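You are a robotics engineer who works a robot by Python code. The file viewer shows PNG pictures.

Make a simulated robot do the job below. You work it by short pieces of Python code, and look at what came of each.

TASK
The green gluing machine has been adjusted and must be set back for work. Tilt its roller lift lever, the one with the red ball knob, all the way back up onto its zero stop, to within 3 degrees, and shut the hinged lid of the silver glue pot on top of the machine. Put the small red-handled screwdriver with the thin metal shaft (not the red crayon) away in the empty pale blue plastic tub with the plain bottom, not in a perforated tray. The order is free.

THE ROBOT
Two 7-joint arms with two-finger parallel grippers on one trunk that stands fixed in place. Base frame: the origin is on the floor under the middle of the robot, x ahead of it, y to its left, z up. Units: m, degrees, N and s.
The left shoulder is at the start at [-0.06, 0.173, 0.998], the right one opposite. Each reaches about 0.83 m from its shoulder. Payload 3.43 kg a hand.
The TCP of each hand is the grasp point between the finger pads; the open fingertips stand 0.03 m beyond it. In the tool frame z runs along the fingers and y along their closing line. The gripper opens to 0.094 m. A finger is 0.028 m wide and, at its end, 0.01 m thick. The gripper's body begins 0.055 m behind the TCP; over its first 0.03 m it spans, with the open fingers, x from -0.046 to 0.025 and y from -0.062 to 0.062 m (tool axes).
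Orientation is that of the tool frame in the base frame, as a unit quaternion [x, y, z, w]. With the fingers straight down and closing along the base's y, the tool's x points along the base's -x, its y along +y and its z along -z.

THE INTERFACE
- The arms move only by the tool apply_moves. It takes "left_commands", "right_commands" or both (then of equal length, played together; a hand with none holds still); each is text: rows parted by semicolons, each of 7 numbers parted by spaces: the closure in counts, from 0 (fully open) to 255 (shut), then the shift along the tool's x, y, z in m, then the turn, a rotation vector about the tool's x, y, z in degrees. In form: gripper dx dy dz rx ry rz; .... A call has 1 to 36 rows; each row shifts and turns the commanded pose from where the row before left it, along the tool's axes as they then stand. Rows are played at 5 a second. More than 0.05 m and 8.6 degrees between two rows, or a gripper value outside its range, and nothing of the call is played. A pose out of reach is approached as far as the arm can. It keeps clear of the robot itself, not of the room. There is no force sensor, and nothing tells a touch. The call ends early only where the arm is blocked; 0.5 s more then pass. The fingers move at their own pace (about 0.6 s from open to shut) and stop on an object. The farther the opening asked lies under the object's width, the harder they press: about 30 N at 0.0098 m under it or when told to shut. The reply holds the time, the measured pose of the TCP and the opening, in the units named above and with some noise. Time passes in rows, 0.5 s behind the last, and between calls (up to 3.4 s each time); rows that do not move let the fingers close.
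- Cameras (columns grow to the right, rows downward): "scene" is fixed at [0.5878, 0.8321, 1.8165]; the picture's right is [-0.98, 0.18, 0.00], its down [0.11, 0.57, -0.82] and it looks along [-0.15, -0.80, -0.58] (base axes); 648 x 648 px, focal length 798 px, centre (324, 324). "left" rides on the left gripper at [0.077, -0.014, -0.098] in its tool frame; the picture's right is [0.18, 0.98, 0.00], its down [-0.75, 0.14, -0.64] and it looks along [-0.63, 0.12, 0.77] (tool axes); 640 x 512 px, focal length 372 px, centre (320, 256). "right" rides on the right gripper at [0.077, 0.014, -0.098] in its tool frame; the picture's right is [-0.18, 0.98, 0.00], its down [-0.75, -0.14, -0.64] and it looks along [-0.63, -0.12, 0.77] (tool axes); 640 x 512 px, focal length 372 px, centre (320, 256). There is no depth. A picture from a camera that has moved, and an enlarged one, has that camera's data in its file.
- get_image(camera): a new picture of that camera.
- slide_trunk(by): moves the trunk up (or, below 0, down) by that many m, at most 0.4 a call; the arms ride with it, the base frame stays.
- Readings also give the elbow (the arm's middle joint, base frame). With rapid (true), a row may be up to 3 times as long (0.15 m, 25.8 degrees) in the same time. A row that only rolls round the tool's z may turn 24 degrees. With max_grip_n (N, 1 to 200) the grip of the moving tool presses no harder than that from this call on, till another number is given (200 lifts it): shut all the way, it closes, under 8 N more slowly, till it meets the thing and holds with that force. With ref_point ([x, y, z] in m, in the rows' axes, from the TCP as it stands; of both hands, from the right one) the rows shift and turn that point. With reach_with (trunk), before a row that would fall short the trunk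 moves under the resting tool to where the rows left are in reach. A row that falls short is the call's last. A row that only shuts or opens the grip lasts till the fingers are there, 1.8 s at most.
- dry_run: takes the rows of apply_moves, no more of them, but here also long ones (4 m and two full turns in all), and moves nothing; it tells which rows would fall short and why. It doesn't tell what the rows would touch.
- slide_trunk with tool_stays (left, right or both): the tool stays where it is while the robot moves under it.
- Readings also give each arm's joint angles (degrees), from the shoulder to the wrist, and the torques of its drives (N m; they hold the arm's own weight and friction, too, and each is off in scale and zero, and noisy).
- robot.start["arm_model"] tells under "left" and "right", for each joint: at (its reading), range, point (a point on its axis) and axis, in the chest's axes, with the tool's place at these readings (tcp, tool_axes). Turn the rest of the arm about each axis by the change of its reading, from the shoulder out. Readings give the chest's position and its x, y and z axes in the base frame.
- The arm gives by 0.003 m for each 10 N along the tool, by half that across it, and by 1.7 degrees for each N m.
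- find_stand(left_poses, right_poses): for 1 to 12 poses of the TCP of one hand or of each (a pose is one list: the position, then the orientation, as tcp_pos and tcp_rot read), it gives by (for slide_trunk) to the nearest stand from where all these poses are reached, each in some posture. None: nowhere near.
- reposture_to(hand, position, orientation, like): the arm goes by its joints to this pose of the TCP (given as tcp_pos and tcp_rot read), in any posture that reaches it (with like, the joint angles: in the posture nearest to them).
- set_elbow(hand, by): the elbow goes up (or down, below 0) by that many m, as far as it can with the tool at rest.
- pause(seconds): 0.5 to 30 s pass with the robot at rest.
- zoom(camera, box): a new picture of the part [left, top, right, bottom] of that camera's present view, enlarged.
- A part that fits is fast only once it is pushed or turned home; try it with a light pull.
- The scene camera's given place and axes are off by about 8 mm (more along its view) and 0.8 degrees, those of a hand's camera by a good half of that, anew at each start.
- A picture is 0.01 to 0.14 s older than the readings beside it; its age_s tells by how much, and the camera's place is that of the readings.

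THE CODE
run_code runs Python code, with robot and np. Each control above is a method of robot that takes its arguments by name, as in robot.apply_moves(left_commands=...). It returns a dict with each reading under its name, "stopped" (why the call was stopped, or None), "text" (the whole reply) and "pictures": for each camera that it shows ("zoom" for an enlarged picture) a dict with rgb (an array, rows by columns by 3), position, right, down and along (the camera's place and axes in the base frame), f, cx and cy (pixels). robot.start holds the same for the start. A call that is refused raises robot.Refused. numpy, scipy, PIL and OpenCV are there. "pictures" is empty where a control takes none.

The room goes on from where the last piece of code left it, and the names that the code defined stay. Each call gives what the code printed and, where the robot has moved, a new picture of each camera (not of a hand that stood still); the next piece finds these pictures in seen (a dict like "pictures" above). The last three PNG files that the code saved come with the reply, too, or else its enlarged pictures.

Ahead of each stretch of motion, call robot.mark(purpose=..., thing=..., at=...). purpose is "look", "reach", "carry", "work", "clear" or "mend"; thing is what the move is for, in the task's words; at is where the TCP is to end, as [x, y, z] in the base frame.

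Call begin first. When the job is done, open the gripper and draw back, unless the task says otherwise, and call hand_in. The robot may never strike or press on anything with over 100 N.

Request:
begin()

```text
The code runs in /workdir/runs/start0.
clock: 0.0
left_tcp_pos: [0.2998, 0.1733, 1.2005]
left_tcp_rot: [0.0, 1.0, -0.001, 0.0]
left_finger_gap: 0.0941
left_joint angles: [-25.5, 3.6, 2.6, 71.9, -22.6, 105.2, 20.7]
left_joint torques: [-3.26, -5.52, 2.0, -5.35, -0.05, 0.07, 0.15]
left_elbow: [0.0357, 0.2591, 1.2966]
right_tcp_pos: [0.0394, -0.4267, 1.2]
right_tcp_rot: [0.0, 1.0, 0.0, 0.0]
right_finger_gap: 0.094
right_joint angles: [61.8, -30.7, -2.0, 89.6, -2.1, 99.4, -66.0]
right_joint torques: [0.33, -5.2, 0.4, -7.27, -0.06, -0.05, 0.01]
right_elbow: [-0.0777, -0.1632, 1.3193]
trunk travel left (down, up): [-0.275, 0.06]
chest position: [-0.0896, 0.0005, 1.0024]
chest axes: [[0.9891, 0.0, -0.1472], [0.0, 1.0, 0.0], [0.1472, 0.0, 0.9891]]
at 0 s; pictures: scene, right, left
```

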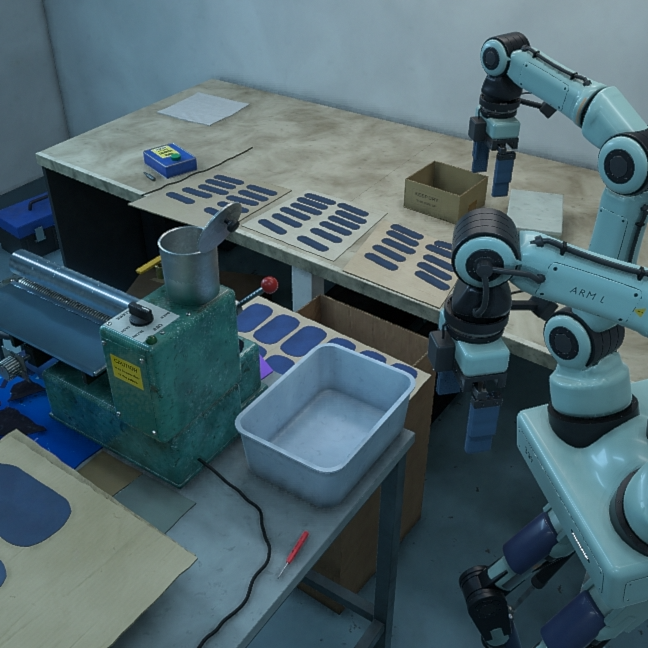

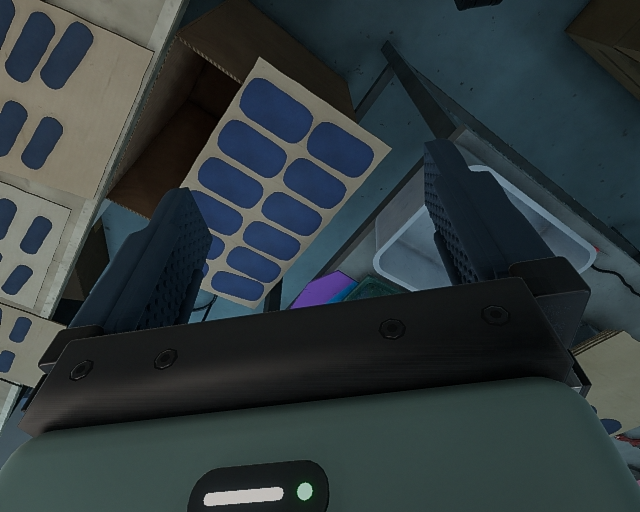

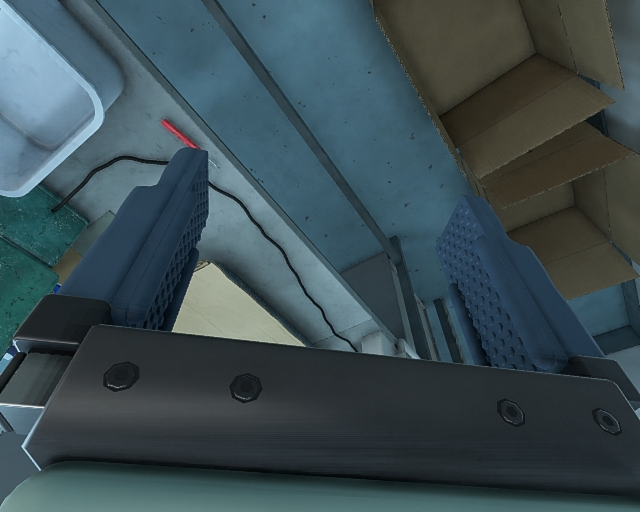

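```python
print(robot.start.keys())
for k,v in robot.start['pictures'].items():
    print(k,{a:b for a,b in v.items() if a!='rgb'})
print(robot.start['arm_model'])
z1=robot.zoom(camera='scene',box=[130,180,310,360])
z2=robot.zoom(camera='scene',box=[230,490,350,610])
z3=robot.zoom(camera='scene',box=[0,200,330,530])
```

```text
dict_keys(['stopped', 'text', 'clock', 'left_tcp_pos', 'left_tcp_rot', 'left_finger_gap', 'left_joint angles', 'left_joint torques', 'left_elbow', 'right_tcp_pos', 'right_tcp_rot', 'right_finger_gap', 'right_joint angles', 'right_joint torques', 'right_elbow', 'trunk travel left (down, up)', 'chest position', 'chest axes', 'pictures', 'arm_model'])
scene {'position': array([0.5878, 0.8321, 1.8165]), 'right': array([-0.9828,  0.1848,  0.    ]), 'down': array([ 0.107 ,  0.569 , -0.8153]), 'along': array([-0.1507, -0.8013, -0.579 ]), 'f': 797.7, 'cx': 324.0, 'cy': 324.0, 'age_s': 0.082}
right {'position': array([-0.0377, -0.4125,  1.2986]), 'right': array([1.841e-01, 9.829e-01, 8.000e-04]), 'down': array([ 0.7544, -0.1418,  0.641 ]), 'along': array([ 0.6301, -0.1174, -0.7676]), 'f': 372.4, 'cx': 320.0, 'cy': 256.0, 'age_s': 0.106}
left {'position': array([0.2225, 0.1591, 1.2986]), 'right': array([-1.824e-01,  9.832e-01,  5.000e-04]), 'down': array([0.7537, 0.1395, 0.6422]), 'along': array([ 0.6314,  0.1176, -0.7665]), 'f': 372.4, 'cx': 320.0, 'cy': 256.0, 'age_s': 0.106}
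{'left': {'at': [-25.47, 3.55, 2.64, 71.88, -22.61, 105.22, 20.72], 'range': [[-129.0, 129.0], [-84.0, 118.0], [-147.0, 147.0], [2.0, 147.0], [-164.0, 164.0], [-115.0, 115.0], [-172.0, 172.0]], 'point': [[0.03, 0.1192, -0.1485], [0.03, 0.1734, 0.0], [0.0354, 0.2041, 0.0916], [0.0793, 0.2593, 0.3089], [0.1528, 0.2426, 0.377], [0.3256, 0.1735, 0.4565], [0.3359, 0.1735, 0.3872]], 'axis': [[0.0, 0.3429, 0.9394], [0.43, 0.8481, -0.3096], [-0.0559, -0.3172, -0.9467], [0.4711, 0.8276, -0.3052], [-0.8541, 0.3414, -0.3924], [0.3501, 0.9353, 0.0519], [-0.147, 0.0001, 0.9891]], 'slides': [False, False, False, False, False, False, False], 'tcp': [0.3558, 0.1735, 0.2537], 'tool_axes': [[-0.9891, 0.0001, -0.147], [0.0001, 1.0, -0.0001], [0.147, -0.0001, -0.9891]]}, 'right': {'at': [61.84, -30.72, -1.98, 89.59, -2.08, 99.44, -65.97], 'range': [[-129.0, 129.0], [-84.0, 118.0], [-147.0, 147.0], [2.0, 147.0], [-164.0, 164.0], [-115.0, 115.0], [-172.0, 172.0]], 'point': [[0.03, -0.1192, -0.1485], [0.03, -0.1734, 0.0], [0.0067, -0.161, 0.093], [-0.0344, -0.1641, 0.3178], [-0.0075, -0.2451, 0.3729], [0.068, -0.4274, 0.4177], [0.0783, -0.4274, 0.3484]], 'axis': [[0.0, 0.3429, -0.9394], [0.8816, 0.4433, 0.1618], [-0.2411, 0.1283, 0.962], [0.8951, 0.4124, 0.1693], [0.3733, -0.901, 0.2212], [0.9034, 0.4073, 0.1344], [0.1471, 0.0001, -0.9891]], 'slides': [False, False, False, False, False, False, False], 'tcp': [0.0982, -0.4274, 0.2149], 'tool_axes': [[-0.9891, 0.0, -0.1471], [0.0, 1.0, 0.0001], [0.1471, 0.0001, -0.9891]]}}
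at 0 s; pictures: 002_zoom.png, 003_zoom.png, 004_zoom.png
```

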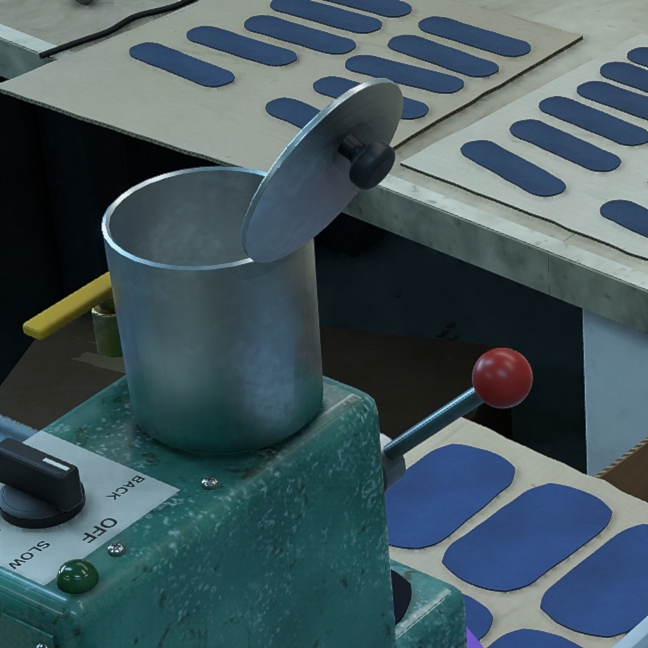

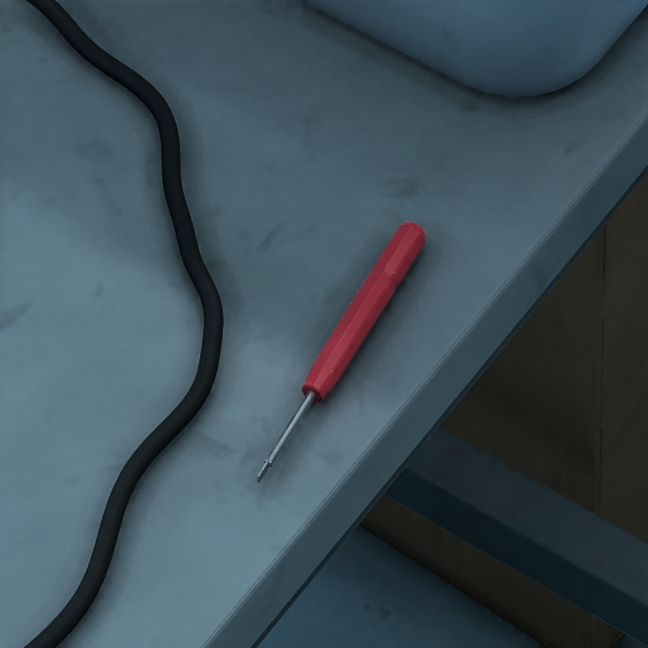

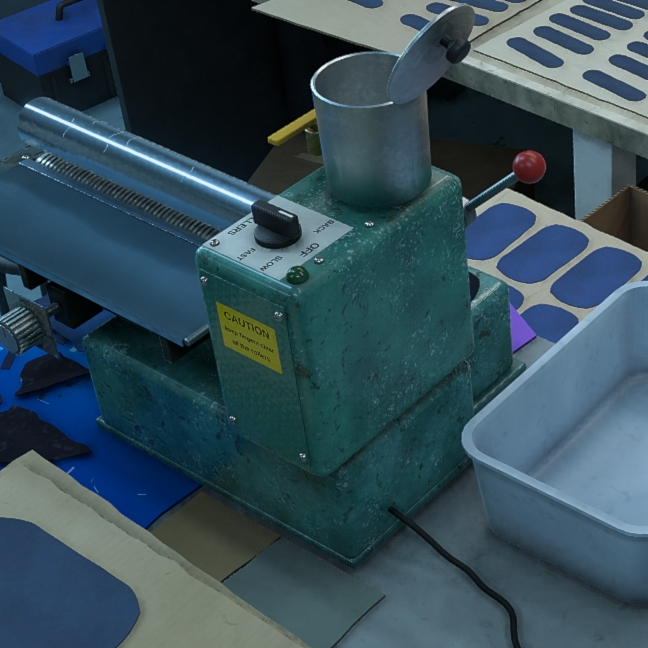

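```python
import numpy as np
from scipy.spatial.transform import Rotation as Rot
from PIL import Image, ImageDraw
np.set_printoptions(precision=4,suppress=True)
def ray(p,u,v):
    d=p['along']+p['right']*(u-p['cx'])/p['f']+p['down']*(v-p['cy'])/p['f']
    return np.array(p['position']),d/np.linalg.norm(d)
def proj(p,X):
    d=np.array(X)-p['position']
    z=d@p['along']
    return np.stack([p['cx']+p['f']*(d@p['right'])/z,p['cy']+p['f']*(d@p['down'])/z],-1)
def tri(*obs):
    A=np.zeros((3,3));b=np.zeros(3)
    rs=[ray(*o) for o in obs]
    for o,d in rs:
        M=np.eye(3)-np.outer(d,d);A+=M;b+=M@o
    X=np.linalg.solve(A,b)
    return X,[round(float(np.linalg.norm(np.cross(X-o,d))),4) for o,d in rs]
def onz(p,u,v,z):
    o,d=ray(p,u,v);return o+d*(z-o[2])/d[2]
P0=robot.start['pictures']
zs1=z1['pictures']['zoom'];zs2=z2['pictures']['zoom'];zs3=z3['pictures']['zoom']
zl=robot.zoom(camera='left',box=[0,0,280,280])['pictures']['zoom']
zr=robot.zoom(camera='right',box=[280,100,640,400])['pictures']['zoom']
zt=robot.zoom(camera='scene',box=[220,320,440,540])['pictures']['zoom']
for z in (zl,zr,zt,zs2): print({a:b for a,b in z.items() if a!='rgb'},z['rgb'].shape)
```

```text
{'position': array([0.2225, 0.1591, 1.2986]), 'right': array([-0.1824,  0.9832,  0.0005]), 'down': array([0.7537, 0.1395, 0.6422]), 'along': array([ 0.6314,  0.1176, -0.7665]), 'f': 681.0, 'cx': 585.1, 'cy': 468.1, 'age_s': 0.106} (512, 640, 3)
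{'position': array([-0.0377, -0.4125,  1.2986]), 'right': array([0.1841, 0.9829, 0.0008]), 'down': array([ 0.7544, -0.1418,  0.641 ]), 'along': array([ 0.6301, -0.1174, -0.7676]), 'f': 635.6, 'cx': 93.9, 'cy': 266.2, 'age_s': 0.106} (512, 640, 3)
{'position': array([0.5878, 0.8321, 1.8165]), 'right': array([-0.9828,  0.1848,  0.    ]), 'down': array([ 0.107 ,  0.569 , -0.8153]), 'along': array([-0.1507, -0.8013, -0.579 ]), 'f': 2349.5, 'cx': 306.3, 'cy': 11.8, 'age_s': 0.082} (648, 648, 3)
{'position': array([0.5878, 0.8321, 1.8165]), 'right': array([-0.9828,  0.1848,  0.    ]), 'down': array([ 0.107 ,  0.569 , -0.8153]), 'along': array([-0.1507, -0.8013, -0.579 ]), 'f': 4307.5, 'cx': 507.6, 'cy': -896.4, 'age_s': 0.082} (648, 648, 3)
at 0 s; pictures: 005_zoom.png, 006_zoom.png, 007_zoom.png
```

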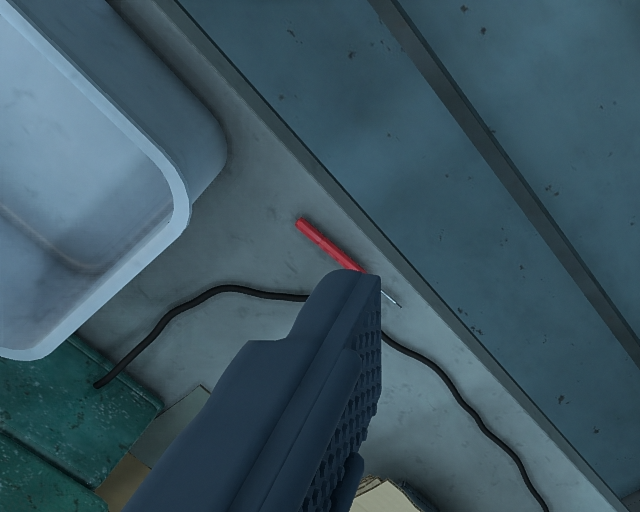

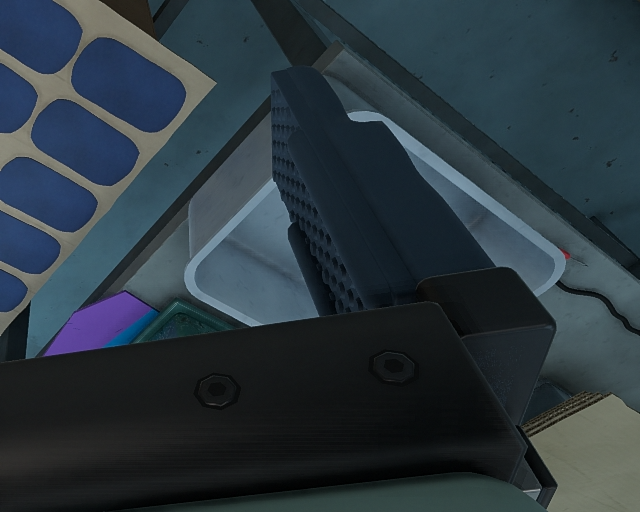

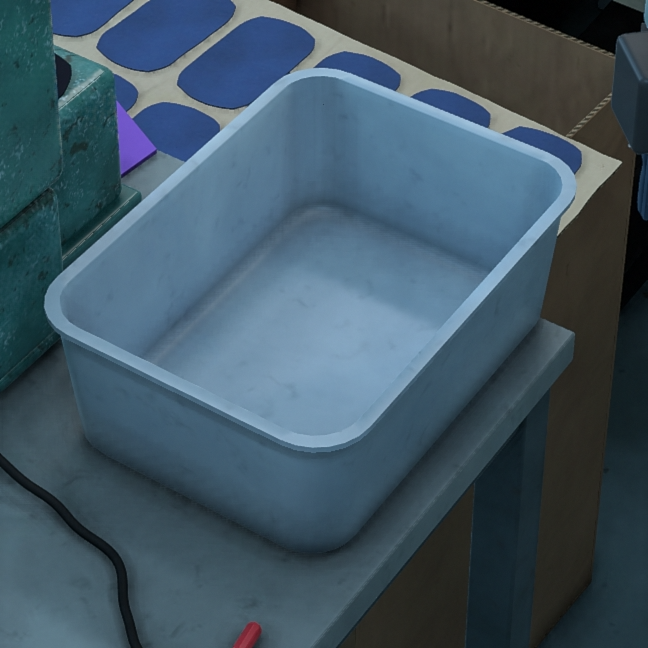

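```python
print('handle end',tri((zl,299,222),(zs2,412,228)))
print('tip',tri((zl,401,306),(zs2,259,481)))
print('tip3',tri((zl,401,306),(zs2,259,481),(zr,588,264)))
print('cable',tri((zl,97,385),(zs3,391,510)))
print('table corner',tri((zr,337,42),(zt,574,333)))
print('sheet corner',tri((zr,216,83),(zt,621,161)))
print('purple corner',tri((zr,124,291),(zt,157,151)))
print('base corner',tri((zl,164,407),(zs3,353,563)))
print('grey sheet corner',tri((zl,202,385),(zs3,385,596)))
```

```text
handle end (array([ 0.4531, -0.0249,  0.7778]), [0.0044, 0.0044])
tip (array([0.5117, 0.0529, 0.7735]), [0.0034, 0.0034])
tip3 (array([0.5124, 0.0467, 0.7586]), [0.0073, 0.0066, 0.0065])
cable (array([ 0.617 , -0.1979,  0.8043]), [0.0032, 0.0032])
table corner (array([ 0.2036, -0.2453,  0.7549]), [0.0038, 0.0038])
sheet corner (array([ 0.1673, -0.3472,  0.8262]), [0.0187, 0.0187])
purple corner (array([ 0.4482, -0.47  ,  0.764 ]), [0.0042, 0.0042])
base corner (array([ 0.6542, -0.1638,  0.7774]), [0.0046, 0.0046])
grey sheet corner (array([ 0.6288, -0.129 ,  0.7683]), [0.0041, 0.0041])
at 0 s; pictures: none, as the robot has not moved
```

```python
zT=0.768
for n,(u,v) in dict(c0=(353,565),c1=(526,368),c2=(97,422)).items():
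    print(n,onz(zs3,u,v,zT))
for n,(u,v) in dict(e0=(574,333),e1=(311,647)).items():
    print(n,onz(zt,u,v,zT))
S=P0['scene']
print(onz(S,240,647,zT))
za=robot.zoom(camera='scene',box=[200,255,308,363])['pictures']['zoom']
zb=robot.zoom(camera='scene',box=[145,190,253,298])['pictures']['zoom']
zc=robot.zoom(camera='scene',box=[410,300,570,460])['pictures']['zoom']
```

```text
c0 [ 0.6566 -0.1765  0.768 ]
c1 [ 0.4688 -0.4204  0.768 ]
c2 [ 0.8996 -0.4164  0.768 ]
e0 [ 0.2111 -0.2346  0.768 ]
e1 [ 0.4255 -0.0166  0.768 ]
[0.5833 0.1512 0.768 ]
at 0 s; pictures: 008_zoom.png, 009_zoom.png, 010_zoom.png
```

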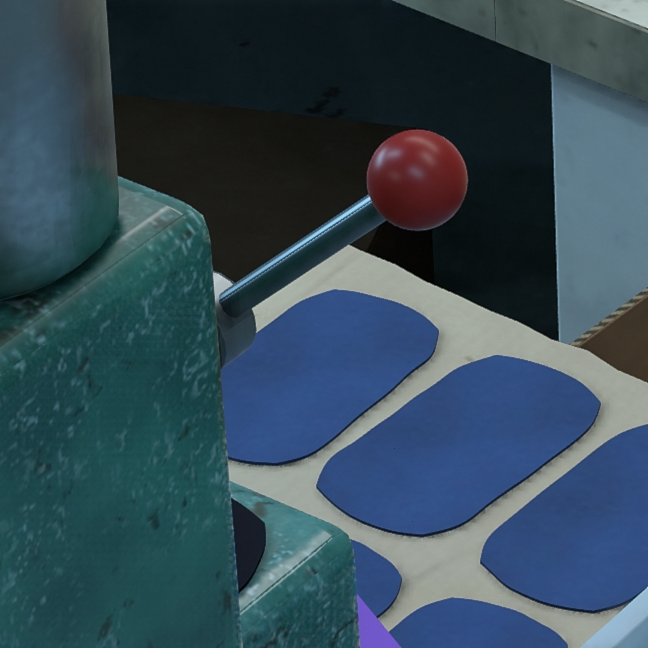

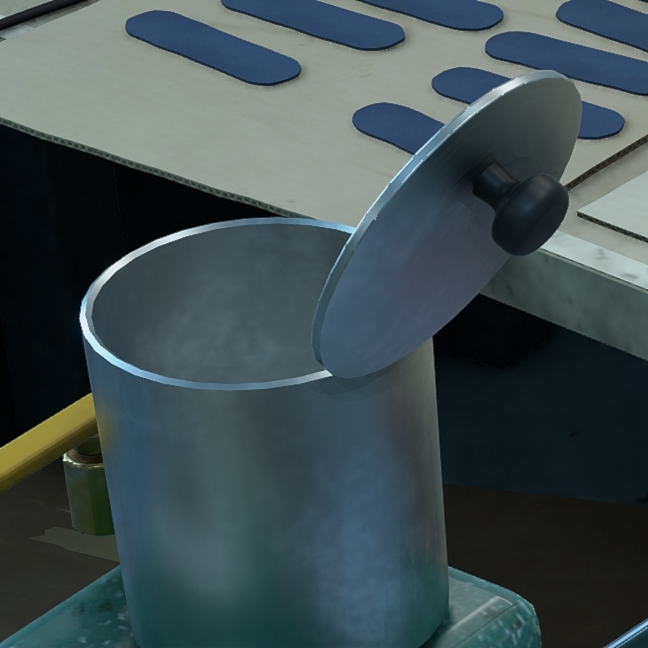

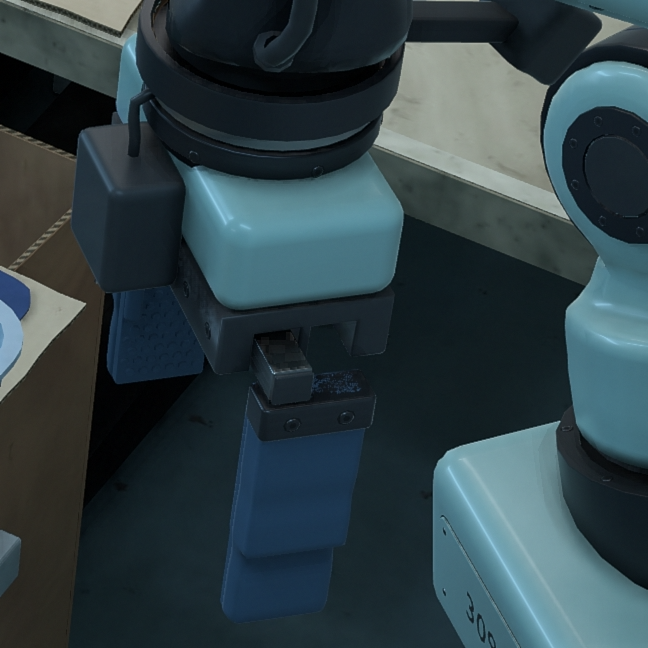

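```python
zd=robot.zoom(camera='scene',box=[440,100,548,208])['pictures']['zoom']
L=np.array(robot.start['left_tcp_pos']);R=np.array(robot.start['right_tcp_pos'])
for dy in (0.057,-0.047):
    for dx in (0.014,-0.014):
        print(dx,dy,proj(zc,L+[dx,dy,-0.03]),proj(zd,R+[dx,dy,-0.03]))
```

```text
0.014 0.057 [220.6674 654.8908] [327.1913 621.9176]
-0.014 0.057 [316.5903 641.548 ] [416.7702 613.977 ]
0.014 -0.047 [109.0287 412.6099] [209.1168 473.3378]
-0.014 -0.047 [197.3151 401.4337] [294.0679 466.2531]
at 0 s; pictures: 011_zoom.png
```

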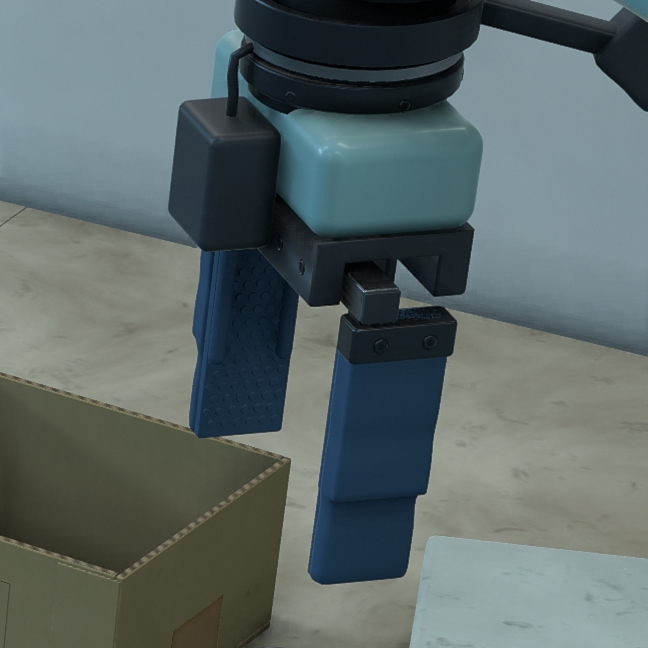

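```python
zl2=robot.zoom(camera='left',box=[140,100,260,196])['pictures']['zoom']
zl3=robot.zoom(camera='left',box=[20,170,140,266])['pictures']['zoom']
zr2=robot.zoom(camera='right',box=[0,0,320,256])['pictures']['zoom']
```

```text
at 0 s; pictures: 012_zoom.png, 013_zoom.png, 014_zoom.png
```

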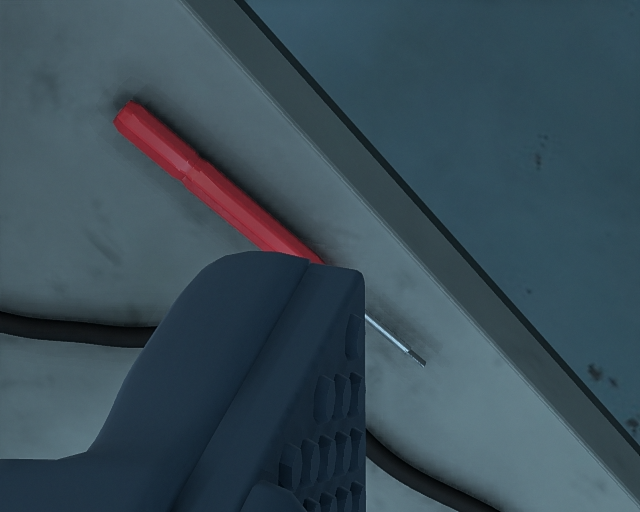

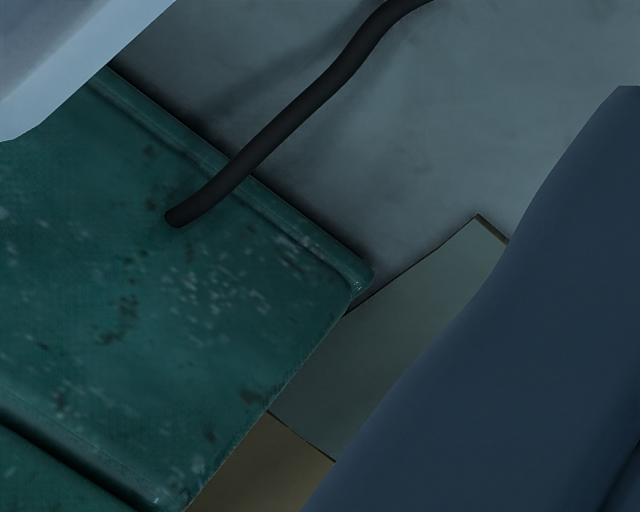

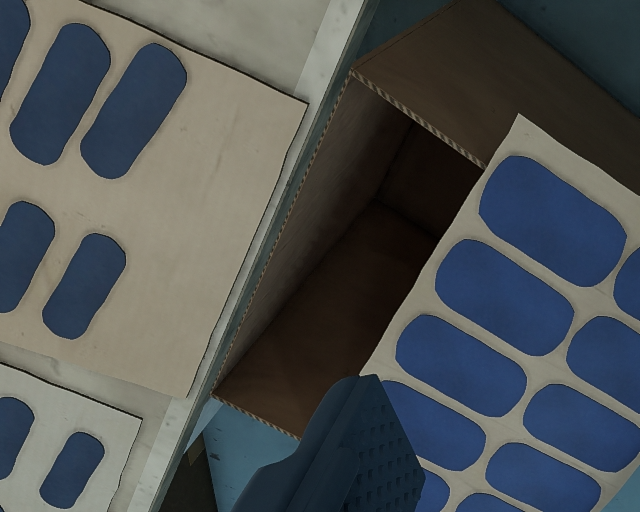

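```python
ze=robot.zoom(camera='scene',box=[230,170,460,400])['pictures']['zoom']
zr3=robot.zoom(camera='right',box=[260,240,400,352])['pictures']['zoom']
zl4=robot.zoom(camera='left',box=[400,160,560,288])['pictures']['zoom']
```

```text
at 0 s; pictures: 015_zoom.png, 016_zoom.png, 017_zoom.png
```

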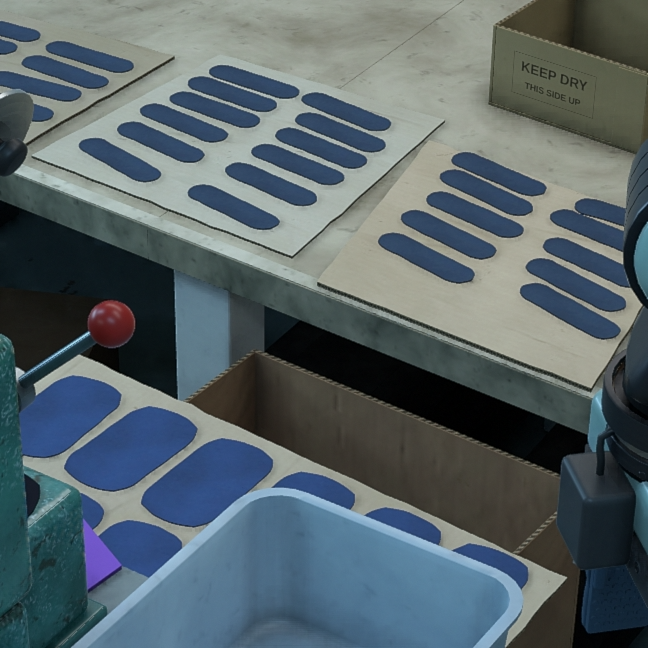

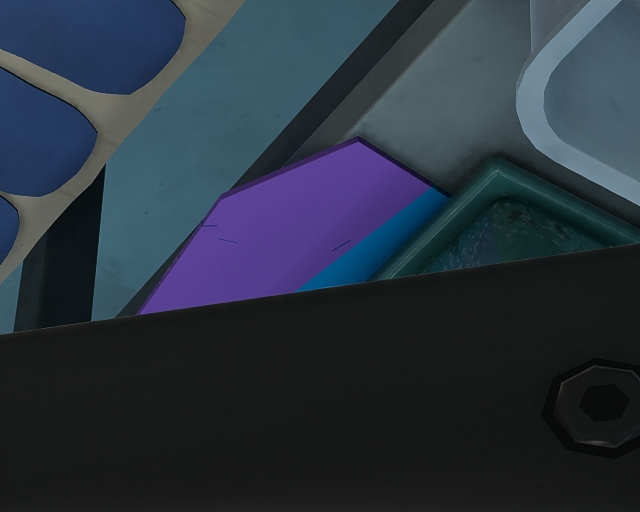

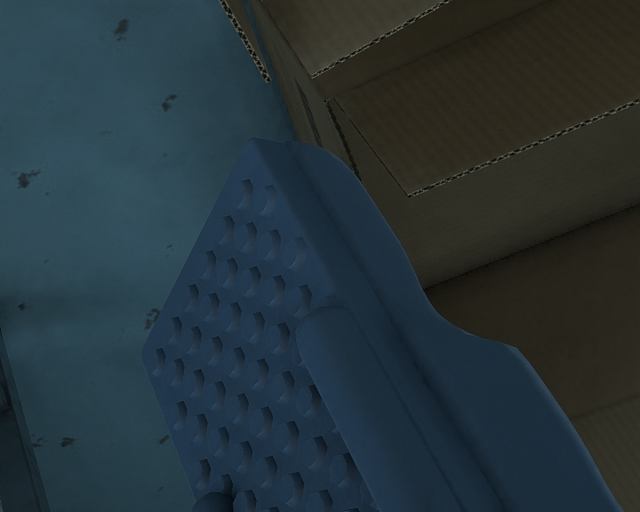

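```python
from scipy.optimize import least_squares
def tag(p,c): p['cam']=c; return p
for p in (S,zs1,zs2,zs3,zt,za,zb,zc,zd,ze): tag(p,'scene')
for p in (P0['left'],zl,zl2,zl3,zl4): tag(p,'left')
for p in (P0['right'],zr,zr2,zr3): tag(p,'right')
CAL={c:np.zeros(6) for c in ('scene','left','right')}
def cor(p,cal=None):
    c=(cal or CAL)[p['cam']]
    Rn=np.stack([p['right'],p['down'],p['along']],1)
    U,_,Vt=np.linalg.svd(Rn);Rn=U@Vt
    Rr=Rn@Rot.from_rotvec(c[3:]).as_matrix()
    return dict(position=p['position']+Rn@c[:3],right=Rr[:,0],down=Rr[:,1],along=Rr[:,2],f=p['f'],cx=p['cx'],cy=p['cy'],cam=p['cam'])
LM={
'hend':[(zl2,123,112),(zs2,413,226)],
'groove':[(zl2,191,168),(zs2,388,272)],
'tip':[(zl2,425,364),(zs2,259,481)],
'cable':[(zl3,174,217),(zs3,392,510)],
'grey':[(zl3,476,216),(zs3,385,596)],
'shc':[(zr2,519,114),(ze,566,577)],
'purple':[(zr3,358,139),(zt,157,151)],
'base2':[(zr3,497,159),(zt,139,190)],
'fA':[(zr2,308,103),(ze,591,387)],
'fB':[(zr2,188,398),(ze,318,284)],
'fW':[(zr2,142,419),(ze,292,256)],
'box':[(zr2,214,396),(ze,255,352)],
}
KN=[ # known pts: pic, X, u, v, sigma_m
(zc,L+[0.014,0.056,-0.03],224,621,0.002),(zc,L+[-0.014,0.056,-0.03],325,609,0.002),
(zc,L+[0.014,-0.047,-0.03],111,383,0.002),(zc,L+[-0.014,-0.047,-0.03],202,374,0.002),
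(zd,R+[0.014,0.056,-0.03],311,584,0.002),(zd,R+[-0.014,0.056,-0.03],407,577,0.002),
(zd,R+[0.014,-0.047,-0.03],195,437,0.002),(zd,R+[-0.014,-0.047,-0.03],282,431,0.002),
]
for dx in (-0.014,0.014):
    print(proj(zl4,L+[dx,0.047,-0.03]),proj(zl2,L+[dx,-0.047,-0.03]),proj(zr,R+[dx,0.047,-0.03]),proj(zr2,R+[dx,-0.047,-0.03]))
def BA(verbose=True):
    names=list(LM)
    X0=[tri(*[(cor(p),u,v) for p,u,v in LM[n]])[0] for n in names]
    cams=['scene','left','right']
    def unpack(x): return {c:x[6*i:6*i+6] for i,c in enumerate(cams)},x[18:].reshape(-1,3)
    def res(x):
        cal,X=unpack(x);r=[]
        r+=list(cal['scene']/np.array([.005,.005,.009,.008,.008,.008]))
        for c in('left','right'): r+=list(cal[c]/np.array([.003,.003,.004,.005,.005,.005]))
        cache={}
        def C(p):
            if id(p) not in cache: cache[id(p)]=cor(p,cal)
            return cache[id(p)]
        for n,Xi in zip(names,X):
            for p,u,v in LM[n]:
                q=C(p); z=(Xi-q['position'])@q['along']
                sig=np.hypot(0.0008,z*0.0012)
                r+=list((proj(q,Xi)-[u,v])*z/q['f']/sig)
        for p,Xk,u,v,s in KN:
            q=C(p); z=(Xk-q['position'])@q['along']
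            r+=list((proj(q,Xk)-[u,v])*z/q['f']/s)
        return np.array(r)
    x0=np.concatenate([CAL[c] for c in cams]+X0)
    s=least_squares(res,x0,loss='soft_l1',x_scale=0.005)
    cal,X=unpack(s.x)
    CAL.update({c:cal[c].copy() for c in cams})
    if verbose:
        for c in cams: print(c,CAL[c][:3],np.degrees(CAL[c][3:]))
        for n,Xi in zip(names,X): print(n,Xi,tri(*[(cor(p),u,v) for p,u,v in LM[n]])[1])
        print('cost',s.cost)
    return dict(zip(names,X))
PT=BA()
```

```text
[177.7016 117.3339] [311.3532 253.2585] [300.4739  79.7956] [391.2878 378.2763]
[ 77.0643 339.0839] [320.0626 596.3844] [298.056  189.5689] [441.669 489.065]
scene [-0.0032  0.005   0.0011] [-0.1576  0.2006  0.3489]
left [-0.0012  0.0012  0.0029] [-0.0776  0.0396 -0.0583]
right [-0.0003  0.0005 -0.0014] [-0.0496 -0.0585  0.5511]
hend [ 0.4559 -0.0245  0.7709] [0.0008, 0.0008]
groove [ 0.4668 -0.0067  0.7737] [0.0006, 0.0006]
tip [0.5159 0.0552 0.769 ] [0.0001, 0.0001]
cable [ 0.6176 -0.1939  0.8045] [0.001, 0.001]
grey [ 0.6313 -0.1282  0.765 ] [0.0002, 0.0002]
shc [ 0.0786 -0.5294  0.6416] [0.0008, 0.0008]
purple [ 0.4497 -0.4682  0.7587] [0.0003, 0.0003]
base2 [ 0.4665 -0.4115  0.7672] [0.0027, 0.0027]
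fA [ 0.027  -0.6467  0.7447] [0.0001, 0.0001]
fB [ 0.2172 -0.8552  0.7434] [0.0003, 0.0003]
fW [ 0.2295 -0.9084  0.7418] [0.0004, 0.0004]
box [ 0.2661 -0.9078  0.6429] [0.0008, 0.0008]
cost 6.973159506116653
at 0 s; pictures: none, as the robot has not moved
```

```python
KN+=[(zl4,L+[-0.014,0.047,-0.03],252,136,0.0008),(zl4,L+[0.014,0.047,-0.03],140,357,0.0008),
(zl2,L+[-0.014,-0.047,-0.03],363,269,0.0008),(zl,L+[0.014,-0.047,-0.03],381,395,0.001),
(zr,R+[-0.014,0.047,-0.03],271,70,0.0008),(zr,R+[0.014,0.047,-0.03],273,180,0.0008),
(zr2,R+[-0.014,-0.047,-0.03],377,374,0.0008),(zr2,R+[0.014,-0.047,-0.03],425,477,0.0008)]
import inspect
def BA(verbose=True):
    names=list(LM)
    X0=[tri(*[(cor(p),u,v) for p,u,v in LM[n]])[0] for n in names]
    cams=['scene','left','right']
    def unpack(x): return {c:x[6*i:6*i+6] for i,c in enumerate(cams)},x[18:].reshape(-1,3)
    def res(x):
        cal,X=unpack(x);r=[]
        r+=list(cal['scene']/np.array([.008,.008,.012,.012,.012,.012]))
        for c in('left','right'): r+=list(cal[c]/np.array([.0045,.0045,.006,.007,.007,.007]))
        cache={}
        def C(p):
            if id(p) not in cache: cache[id(p)]=cor(p,cal)
            return cache[id(p)]
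        for n,Xi in zip(names,X):
            for p,u,v in LM[n]:
                q=C(p); z=(Xi-q['position'])@q['along']
                sig=np.hypot(0.0007,z*0.001)
                r+=list((proj(q,Xi)-[u,v])*z/q['f']/sig)
        for p,Xk,u,v,s in KN:
            q=C(p); z=(Xk-q['position'])@q['along']
            r+=list((proj(q,Xk)-[u,v])*z/q['f']/s)
        return np.array(r)
    x0=np.concatenate([CAL[c] for c in cams]+X0)
    s=least_squares(res,x0,loss='soft_l1',x_scale=0.005)
    cal,X=unpack(s.x)
    CAL.update({c:cal[c].copy() for c in cams})
    if verbose:
        for c in cams: print(c,CAL[c][:3],np.degrees(CAL[c][3:]))
        for n,Xi in zip(names,X): print(n,Xi,tri(*[(cor(p),u,v) for p,u,v in LM[n]])[1])
        print('cost',s.cost)
    return dict(zip(names,X))
PT=BA()
for p,Xk,u,v,s in KN: print(p['cam'],(proj(cor(p),Xk)-[u,v])/p['f']*((Xk-p['position'])@p['along'])*1000)
```

```text
scene [-0.0044  0.0062  0.003 ] [-0.1029  0.2719  0.3255]
left [-0.0053 -0.0025  0.0054] [-0.0603  0.0627 -0.062 ]
right [ 0.0044  0.0024 -0.0046] [-0.1212  0.0214  0.6738]
hend [ 0.4548 -0.0282  0.7674] [0.0006, 0.0006]
groove [ 0.4657 -0.0105  0.7701] [0.0005, 0.0005]
tip [0.5149 0.0512 0.7649] [0.0002, 0.0002]
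cable [ 0.6166 -0.1975  0.8006] [0.0007, 0.0007]
grey [ 0.6303 -0.132   0.7611] [0.0001, 0.0001]
shc [ 0.0796 -0.523   0.6476] [0.0006, 0.0006]
purple [ 0.4497 -0.4624  0.7643] [0.0007, 0.0007]
base2 [ 0.4665 -0.406   0.7729] [0.0023, 0.0023]
fA [ 0.028  -0.6403  0.7496] [0.0003, 0.0003]
fB [ 0.2174 -0.8483  0.7482] [0.0002, 0.0002]
fW [ 0.2297 -0.9013  0.7466] [0.0004, 0.0004]
box [ 0.2661 -0.9001  0.6486] [0.0008, 0.0008]
cost 8.573671483704896
scene [0.0668 0.2961]
scene [-1.3838 -0.2238]
scene [-0.0476  0.3977]
scene [-0.8762 -0.4098]
scene [ 1.2489 -0.0397]
scene [-0.69   -0.4321]
scene [0.4949 0.4275]
scene [-0.1615 -0.0253]
left [-0.0328 -0.2755]
left [-0.1245  0.3783]
left [ 0.0535 -0.2654]
left [0.0962 0.0365]
right [0.0453 0.2716]
right [ 0.0196 -0.3723]
right [-0.3577 -0.4438]
right [0.4407 0.6073]
at 0 s; pictures: none, as the robot has not moved
```

```python
zT=0.761
c0=onz(cor(zs3),353,567,zT);c1=onz(cor(zs3),526,372,zT);c2=onz(cor(zs3),96,424,zT)
print(c0,c1,c2)
a=(c1-c0)/np.linalg.norm(c1-c0);b=(c2-c0)/np.linalg.norm(c2-c0)
print(a,b,a@b,np.degrees(np.arctan2(a[1],a[0])),np.degrees(np.arctan2(b[1],b[0])))
def onplane(p,u,v,P,n):
    o,d=ray(cor(p),u,v);return o+d*((P-o)@n)/(d@n)
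ang=np.radians((np.degrees(np.arctan2(a[1],a[0]))+np.degrees(np.arctan2(b[1],b[0]))-90)/2)
A=np.array([np.cos(ang),np.sin(ang),0]);B=np.array([-A[1],A[0],0]);Z=np.array([0,0,1.])
print(A,B)
def M(X): d=np.array(X)-c0; return np.array([d@A,d@B,X[2]])
def W(m): return np.array([c0[0],c0[1],0])+m[0]*A+m[1]*B+m[2]*Z
print('cable',M(PT['cable']))
for n,(u,v) in dict(topfront=(300,290),topback=(460,182),botback=(473,358),botfront=(325,475),basetopback=(508,285)).items():
    print(n,M(onplane(zs3,u,v,c0+B*0.007,B)))
# tub rim
for z in (0.86,0.87,0.88):
    print(z,[onz(cor(zt),u,v,z)[:2] for u,v in [(45,310),(320,450),(576,185),(315,69)]])
    print(z,[onz(cor(zl),u,v,z)[:2] for u,v in [(25,361),(191,205)]],[onz(cor(zr),u,v,z)[:2] for u,v in [(567,265),(370,111),(185,275)]])
```

```text
[ 0.6562 -0.1716  0.761 ] [ 0.4678 -0.4091  0.761 ] [ 0.8979 -0.4128  0.761 ]
[-0.6215 -0.7834  0.    ] [ 0.7079 -0.7063  0.    ] 0.1133441200980956 -128.42868251535663 -44.936808151397386
[-0.665  -0.7468  0.    ] [ 0.7468 -0.665   0.    ]
cable [ 0.0457 -0.0124  0.8006]
topfront [-0.0041  0.007   1.0719]
topback [0.2059 0.007  1.0539]
botback [0.2042 0.007  0.8544]
botfront [-0.0091  0.007   0.8781]
basetopback [0.2671 0.007  0.9007]
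0.86 [array([ 0.5483, -0.2073]), array([ 0.411, -0.065]), array([ 0.2077, -0.2576]), array([ 0.3455, -0.4091])]
0.86 [array([ 0.5567, -0.2009]), array([ 0.4159, -0.061 ])] [array([ 0.4132, -0.0504]), array([ 0.2189, -0.2409]), array([ 0.3551, -0.3956])]
0.87 [array([ 0.5488, -0.1964]), array([ 0.4129, -0.0556]), array([ 0.2118, -0.2461]), array([ 0.3481, -0.3961])]
0.87 [array([ 0.549 , -0.1927]), array([ 0.4115, -0.056 ])] [array([ 0.403 , -0.0585]), array([ 0.2131, -0.2446]), array([ 0.3463, -0.3959])]
0.88 [array([ 0.5492, -0.1854]), array([ 0.4148, -0.0461]), array([ 0.2158, -0.2346]), array([ 0.3507, -0.383 ])]
0.88 [array([ 0.5413, -0.1845]), array([ 0.4071, -0.051 ])] [array([ 0.3929, -0.0665]), array([ 0.2073, -0.2484]), array([ 0.3374, -0.3961])]
at 0 s; pictures: none, as the robot has not moved
```

```python
e0=onz(cor(zt),574,333,zT);e1=onz(cor(zs2),205,647,zT);e2=onz(cor(S),240,647,zT)
print(e0,e1,e2,np.degrees(np.arctan2(*(e2-e0)[[1,0]])),np.degrees(np.arctan2(*(e1-e0)[[1,0]])))
ang=np.radians(-134.5)
A=np.array([np.cos(ang),np.sin(ang),0]);B=np.array([-A[1],A[0],0])
print('cable',M(PT['cable']),'base2',M(PT['base2']))
for n,(u,v) in dict(topfront=(300,290),topback=(460,182),botback=(473,358),botfront=(325,475),basetopback=(508,285)).items():
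    print(n,M(onplane(zs3,u,v,c0+B*0.0,B)))
for zt_ in (1.05,1.06,1.07):
    print(zt_,[M(onz(cor(zs3),u,v,zt_))[:2] for u,v in [(298,288),(198,250),(458,178),(328,166),(330,190),(431,172),(380,208)]])
# ball
for d in np.arange(1.3,1.6,0.04):
    o,r=ray(cor(za),417.5,180);X=o+r*d;o2,r2=ray(cor(za),222,318)
    print(round(d,2),X,M(X),'dia',100/za['f']*((X-o)@za['along']), 'hub',M(o2+r2*d))
```

```text
[ 0.2111 -0.2279  0.761 ] [0.5373 0.1003 0.761 ] [0.5853 0.1536 0.761 ] 45.55743658677845 45.17821233086516
cable [ 0.0463 -0.0101  0.8006] base2 [0.3002 0.029  0.7729]
topfront [-0.0104  0.      1.0785]
topback [ 0.1857 -0.      1.0707]
botback [ 0.1842 -0.      0.8756]
botfront [-0.0151  0.      0.8862]
basetopback [ 0.2419 -0.      0.9244]
1.05 [array([0.0164, 0.0324]), array([0.0094, 0.1385]), array([0.2139, 0.0266]), array([0.1652, 0.1367]), array([0.1371, 0.1085]), array([0.2083, 0.0529]), array([0.1398, 0.0531])]
1.06 [array([0.0074, 0.0221]), array([0.0004, 0.1268]), array([0.2022, 0.0164]), array([0.1542, 0.125 ]), array([0.1264, 0.0972]), array([0.1968, 0.0423]), array([0.1291, 0.0425])]
1.07 [array([-0.0017,  0.0119]), array([-0.0085,  0.1151]), array([0.1906, 0.0062]), array([0.1432, 0.1133]), array([0.1158, 0.0859]), array([0.1852, 0.0318]), array([0.1184, 0.032 ])]
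1.3 [ 0.4709 -0.2562  1.1094] [ 0.1902 -0.0729  1.1094] dia 0.027078038757170197 hub [ 0.1408 -0.0425  1.081 ]
1.34 [ 0.4672 -0.2897  1.0879] [ 0.2167 -0.0521  1.0879] dia 0.027911209180467748 hub [ 0.1657 -0.0208  1.0586]
1.38 [ 0.4635 -0.3231  1.0663] [ 0.2432 -0.0313  1.0663] dia 0.02874437960376529 hub [0.1907 0.001  1.0362]
1.42 [ 0.4597 -0.3566  1.0448] [ 0.2697 -0.0105  1.0448] dia 0.029577550027062832 hub [0.2157 0.0227 1.0138]
1.46 [ 0.456  -0.3901  1.0233] [0.2962 0.0103 1.0233] dia 0.030410720450360383 hub [0.2407 0.0445 0.9913]
1.5 [ 0.4522 -0.4236  1.0017] [0.3227 0.0311 1.0017] dia 0.031243890873657927 hub [0.2657 0.0662 0.9689]
1.54 [ 0.4485 -0.4571  0.9802] [0.3492 0.0519 0.9802] dia 0.03207706129695547 hub [0.2907 0.088  0.9465]
1.58 [ 0.4448 -0.4906  0.9586] [0.3757 0.0728 0.9586] dia 0.032910231720253015 hub [0.3157 0.1097 0.9241]
at 0 s; pictures: none, as the robot has not moved
```

```python
zh=tag(robot.zoom(camera='scene',box=[455,50,585,180])['pictures']['zoom'],'scene')
def show(p,pts=(),lines=(),name='ov.png',col=(255,255,0),corr=True):
    q=cor(p) if corr else p
    im=Image.fromarray(p['rgb'].astype(np.uint8));d=ImageDraw.Draw(im)
    for X in pts:
        u,v=proj(q,X);d.ellipse([u-2,v-2,u+2,v+2],outline=col)
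    for l in lines:
        d.line([tuple(x) for x in proj(q,np.array(l))],fill=col,width=1)
    im.save(name)
cp=P0['right']['position']
show(zh,[cp,R,R+[0,0,0.055],R+[0,0,0.098]],[[cp,cp+[0,0,-0.02]],[cp,cp+[-0.02,0,0]],[cp,cp+[0,0.02,0]]])
```

```text
at 0 s; pictures: ov.png
```

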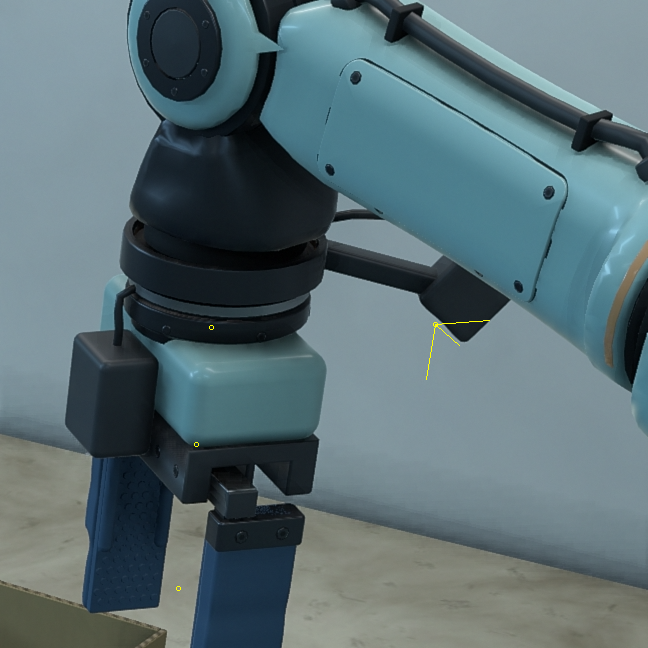

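```python
from scipy.spatial.transform import Slerp
from scipy.interpolate import CubicSpline, PchipInterpolator
ST=dict(robot.start)
def upd(r):
    global ST
    ST.update({k:v for k,v in r.items() if k!='pictures'})
    for c,p in r.get('pictures',{}).items():
        if c in CAL: p['cam']=c
    return r
def pose(h): return np.array(ST[h+'_tcp_pos']),Rot.from_quat(ST[h+'_tcp_rot'])
def frame(z,y=None,x=None):
    z=np.array(z,float);z/=np.linalg.norm(z)
    if y is not None:
        y=np.array(y,float);y=y-z*(y@z);y/=np.linalg.norm(y);x=np.cross(y,z)
    else:
        x=np.array(x,float);x=x-z*(x@z);x/=np.linalg.norm(x);y=np.cross(z,x)
    return Rot.from_matrix(np.stack([x,y,z],1))
def cnt(gap): return int(round(np.clip(255*(1-gap/0.094),0,255)))
def mkrows(start,poses,grips):
    p,r=start;out=[]
    for (q,s),g in zip(poses,grips):
        d=r.inv().apply(q-p);w=np.degrees((r.inv()*s).as_rotvec())
        out.append('%d %.5f %.5f %.5f %.3f %.3f %.3f'%(g,*d,*w));p,r=q,s
    return '; '.join(out)
def smooth(way,v=0.04,w=7.0,ease=0.3,nmin=3):
    # way: list of (pos,Rot), first is the start; returns poses at 5 Hz with eased ends
    P=np.array([x[0] for x in way]);Rs=Rot.concatenate([x[1] for x in way])
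    seg=[max(np.linalg.norm(P[i+1]-P[i])/v,np.degrees((Rs[i].inv()*Rs[i+1]).magnitude())/w,1e-3) for i in range(len(P)-1)]
    T=np.concatenate([[0],np.cumsum(seg)])
    fp=PchipInterpolator(T,P) if len(P)>2 else (lambda t:P[0]+(P[1]-P[0])*(np.array(t)/T[-1])[...,None])
    fr=Slerp(T,Rs)
    tt=np.linspace(0,T[-1],400);pp=fp(tt);rr=fr(tt)
    ds=np.maximum(np.linalg.norm(np.diff(pp,axis=0),axis=1)/v,np.degrees((rr[:-1].inv()*rr[1:]).magnitude())/w)
    s=np.concatenate([[0],np.cumsum(ds+1e-9)])
    n=max(nmin,int(np.ceil(s[-1]/(1-ease))))
    x=np.linspace(0,1,1001);vel=np.minimum(1,np.minimum(x,1-x)/ease) if ease>0 else np.ones_like(x)
    cum=np.concatenate([[0],np.cumsum((vel[1:]+vel[:-1])/2)]);cum/=cum[-1]
    ts=np.clip(np.interp(np.interp(np.arange(1,n+1)/n,x,cum)*s[-1],s,tt),0,T[-1])
    return [(fp(np.array([t]))[0],fr(t)) for t in ts]
def brief(r,h):
    print('stopped',r.get('stopped'),'t',r.get('clock'))
    for k in ('tcp_pos','tcp_rot','finger_gap','joint angles','joint torques','elbow'): print(' ',k,r.get(h+'_'+k))
    print('  chest',r.get('chest position'))
def go(h,poses,grips,dry=False,**kw):
    if np.isscalar(grips): grips=[grips]*len(poses)
    rows=mkrows(pose(h),poses,grips)
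    if dry:
        r=robot.dry_run(**{h+'_commands':rows});print(len(poses),'rows:',r['text']);return r
    r=upd(robot.apply_moves(**{h+'_commands':rows},**kw));brief(r,h);return r
hs=onz(cor(zs2),313,394,0.766);he=onz(cor(zs2),413,226,0.767)
print(hs,he,np.linalg.norm(hs-he),'cable',[onz(cor(zs2),u,v,0.764)[:2] for u,v in [(222,320),(205,400),(180,170)]])
sd=(PT['tip']-PT['hend']);sd[2]=0;sd/=np.linalg.norm(sd);print(sd)
G=he+0.55*(hs-he);print(G)
Rg=frame([0,0,-1],x=-sd)
pre=np.array([G[0],G[1],0.87])+sd*0.012
way=[pose('left'),(np.array([0.46,0.035,0.98]),Rot.from_rotvec([0,0,-0.15])*Rg),(pre,Rg)]
ps=smooth(way,v=0.045)
go('left',ps+[(np.array([G[0],G[1],0.793]),Rg)],150,dry=True)
```

```text
[0.4948 0.0253 0.766 ] [ 0.4553 -0.0295  0.767 ] 0.06763482098567575 cable [array([ 0.5172, -0.0081]), array([0.5261, 0.0197]), array([ 0.522 , -0.0676])]
[0.6035 0.7974 0.    ]
[0.477  0.0006 0.7664]
15 rows: every row is in reach
at 0 s; pictures: scene
```

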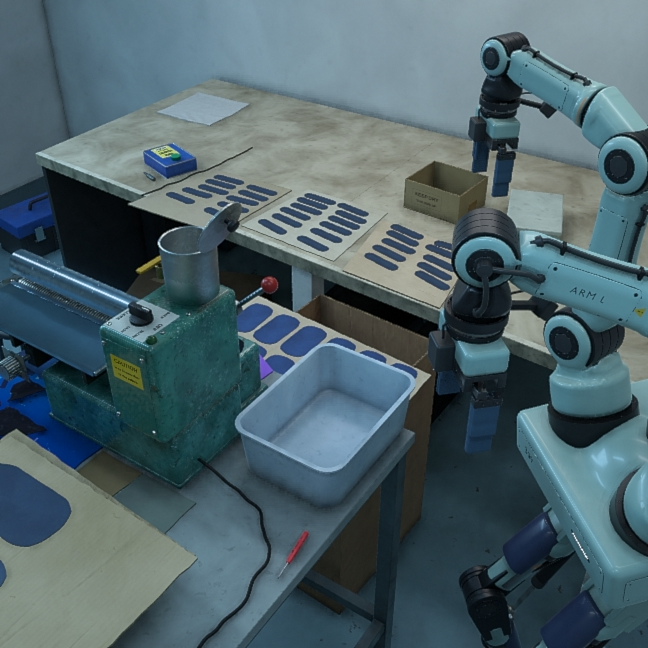

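```python
Rt=frame([0,0,-1],x=-np.array([0.727,0.687,0]))
go('left',[(pre,Rg),(np.array([G[0],G[1],0.793]),Rg),(np.array([G[0],G[1],0.95]),Rg),(np.array([0.395,-0.205,0.95]),Rt),(np.array([0.395,-0.205,0.80]),Rt)],150,dry=True)
pre=np.array([G[0],G[1],0.86])+sd*0.004
way=[pose('left'),(np.array([0.455,0.03,0.99]),Rot.from_rotvec([0,0,-0.15])*Rg),(pre,Rg)]
ps=smooth(way,v=0.045)
robot.mark(purpose='reach',thing='small red-handled screwdriver',at=[float(G[0]),float(G[1]),0.793])
gr=[int(x) for x in np.linspace(0,cnt(0.033),len(ps)-3)]+[cnt(0.033)]*3
r=go('left',ps,gr)
```

```text
5 rows: every row is in reach
stopped None t 3.4
  tcp_pos [0.4796, 0.004, 0.8583]
  tcp_rot [-0.445, 0.895, 0.0, 0.002]
  finger_gap 0.0332
  joint angles [-25.1, 52.9, -6.6, 61.4, -18.4, 66.0, 80.1]
  joint torques [-6.65, -14.83, 1.26, -5.62, -0.11, -0.02, 0.13]
  elbow [0.219, 0.1216, 1.1525]
  chest [-0.0896, 0.0005, 1.0024]
at 3 s; pictures: scene, left
```

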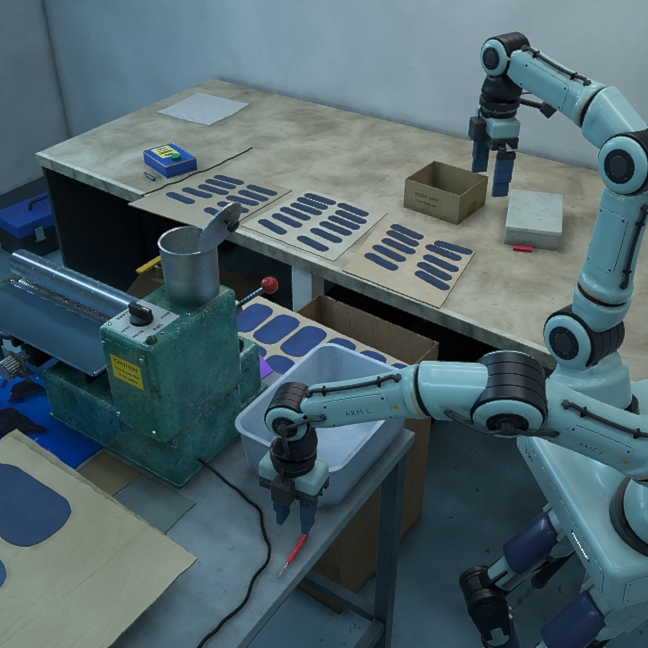

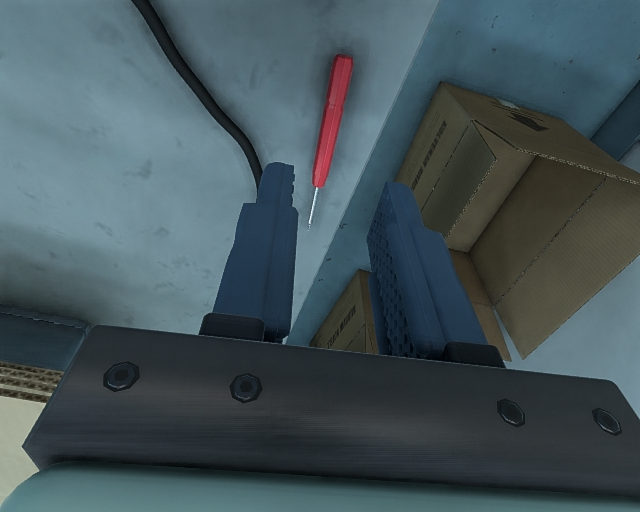

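```python
pl1=tag(seen['left'],'left');ps1=tag(seen['scene'],'scene')
zl5=tag(robot.zoom(camera='left',box=[210,40,450,232])['pictures']['zoom'],'left')
zs5=tag(robot.zoom(camera='scene',box=[235,460,355,580])['pictures']['zoom'],'scene')
print(proj(cor(zl5),np.array([PT['hend'],PT['groove'],PT['tip'],hs])))
p,rr=pose('left')
tips=[p+rr.apply([x,y,0.03]) for x in(-.014,.014) for y in (-.0166,.0166)]
show(zs5,tips,name='ov.png');print(proj(cor(zl5),np.array(tips)))
```

```text
[[367.351   28.152 ]
 [351.5442 163.6171]
 [265.3273 502.2672]
 [293.6572 380.2722]]
[[195.5285 496.6657]
 [409.2248 529.0727]
 [221.8224 327.2186]
 [462.611  368.9298]]
at 3 s; pictures: ov.png
```

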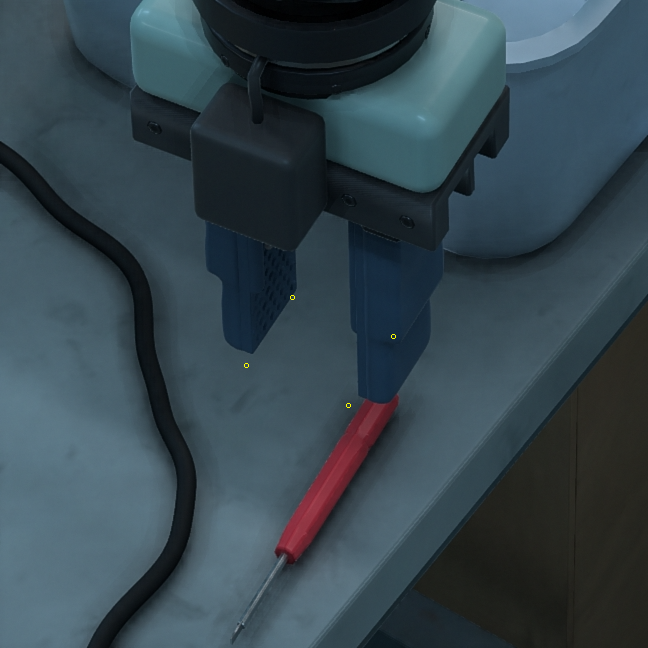

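```python
Image.fromarray(zl5['rgb']).save('a.png')
```

```text
at 3 s; pictures: a.png
```

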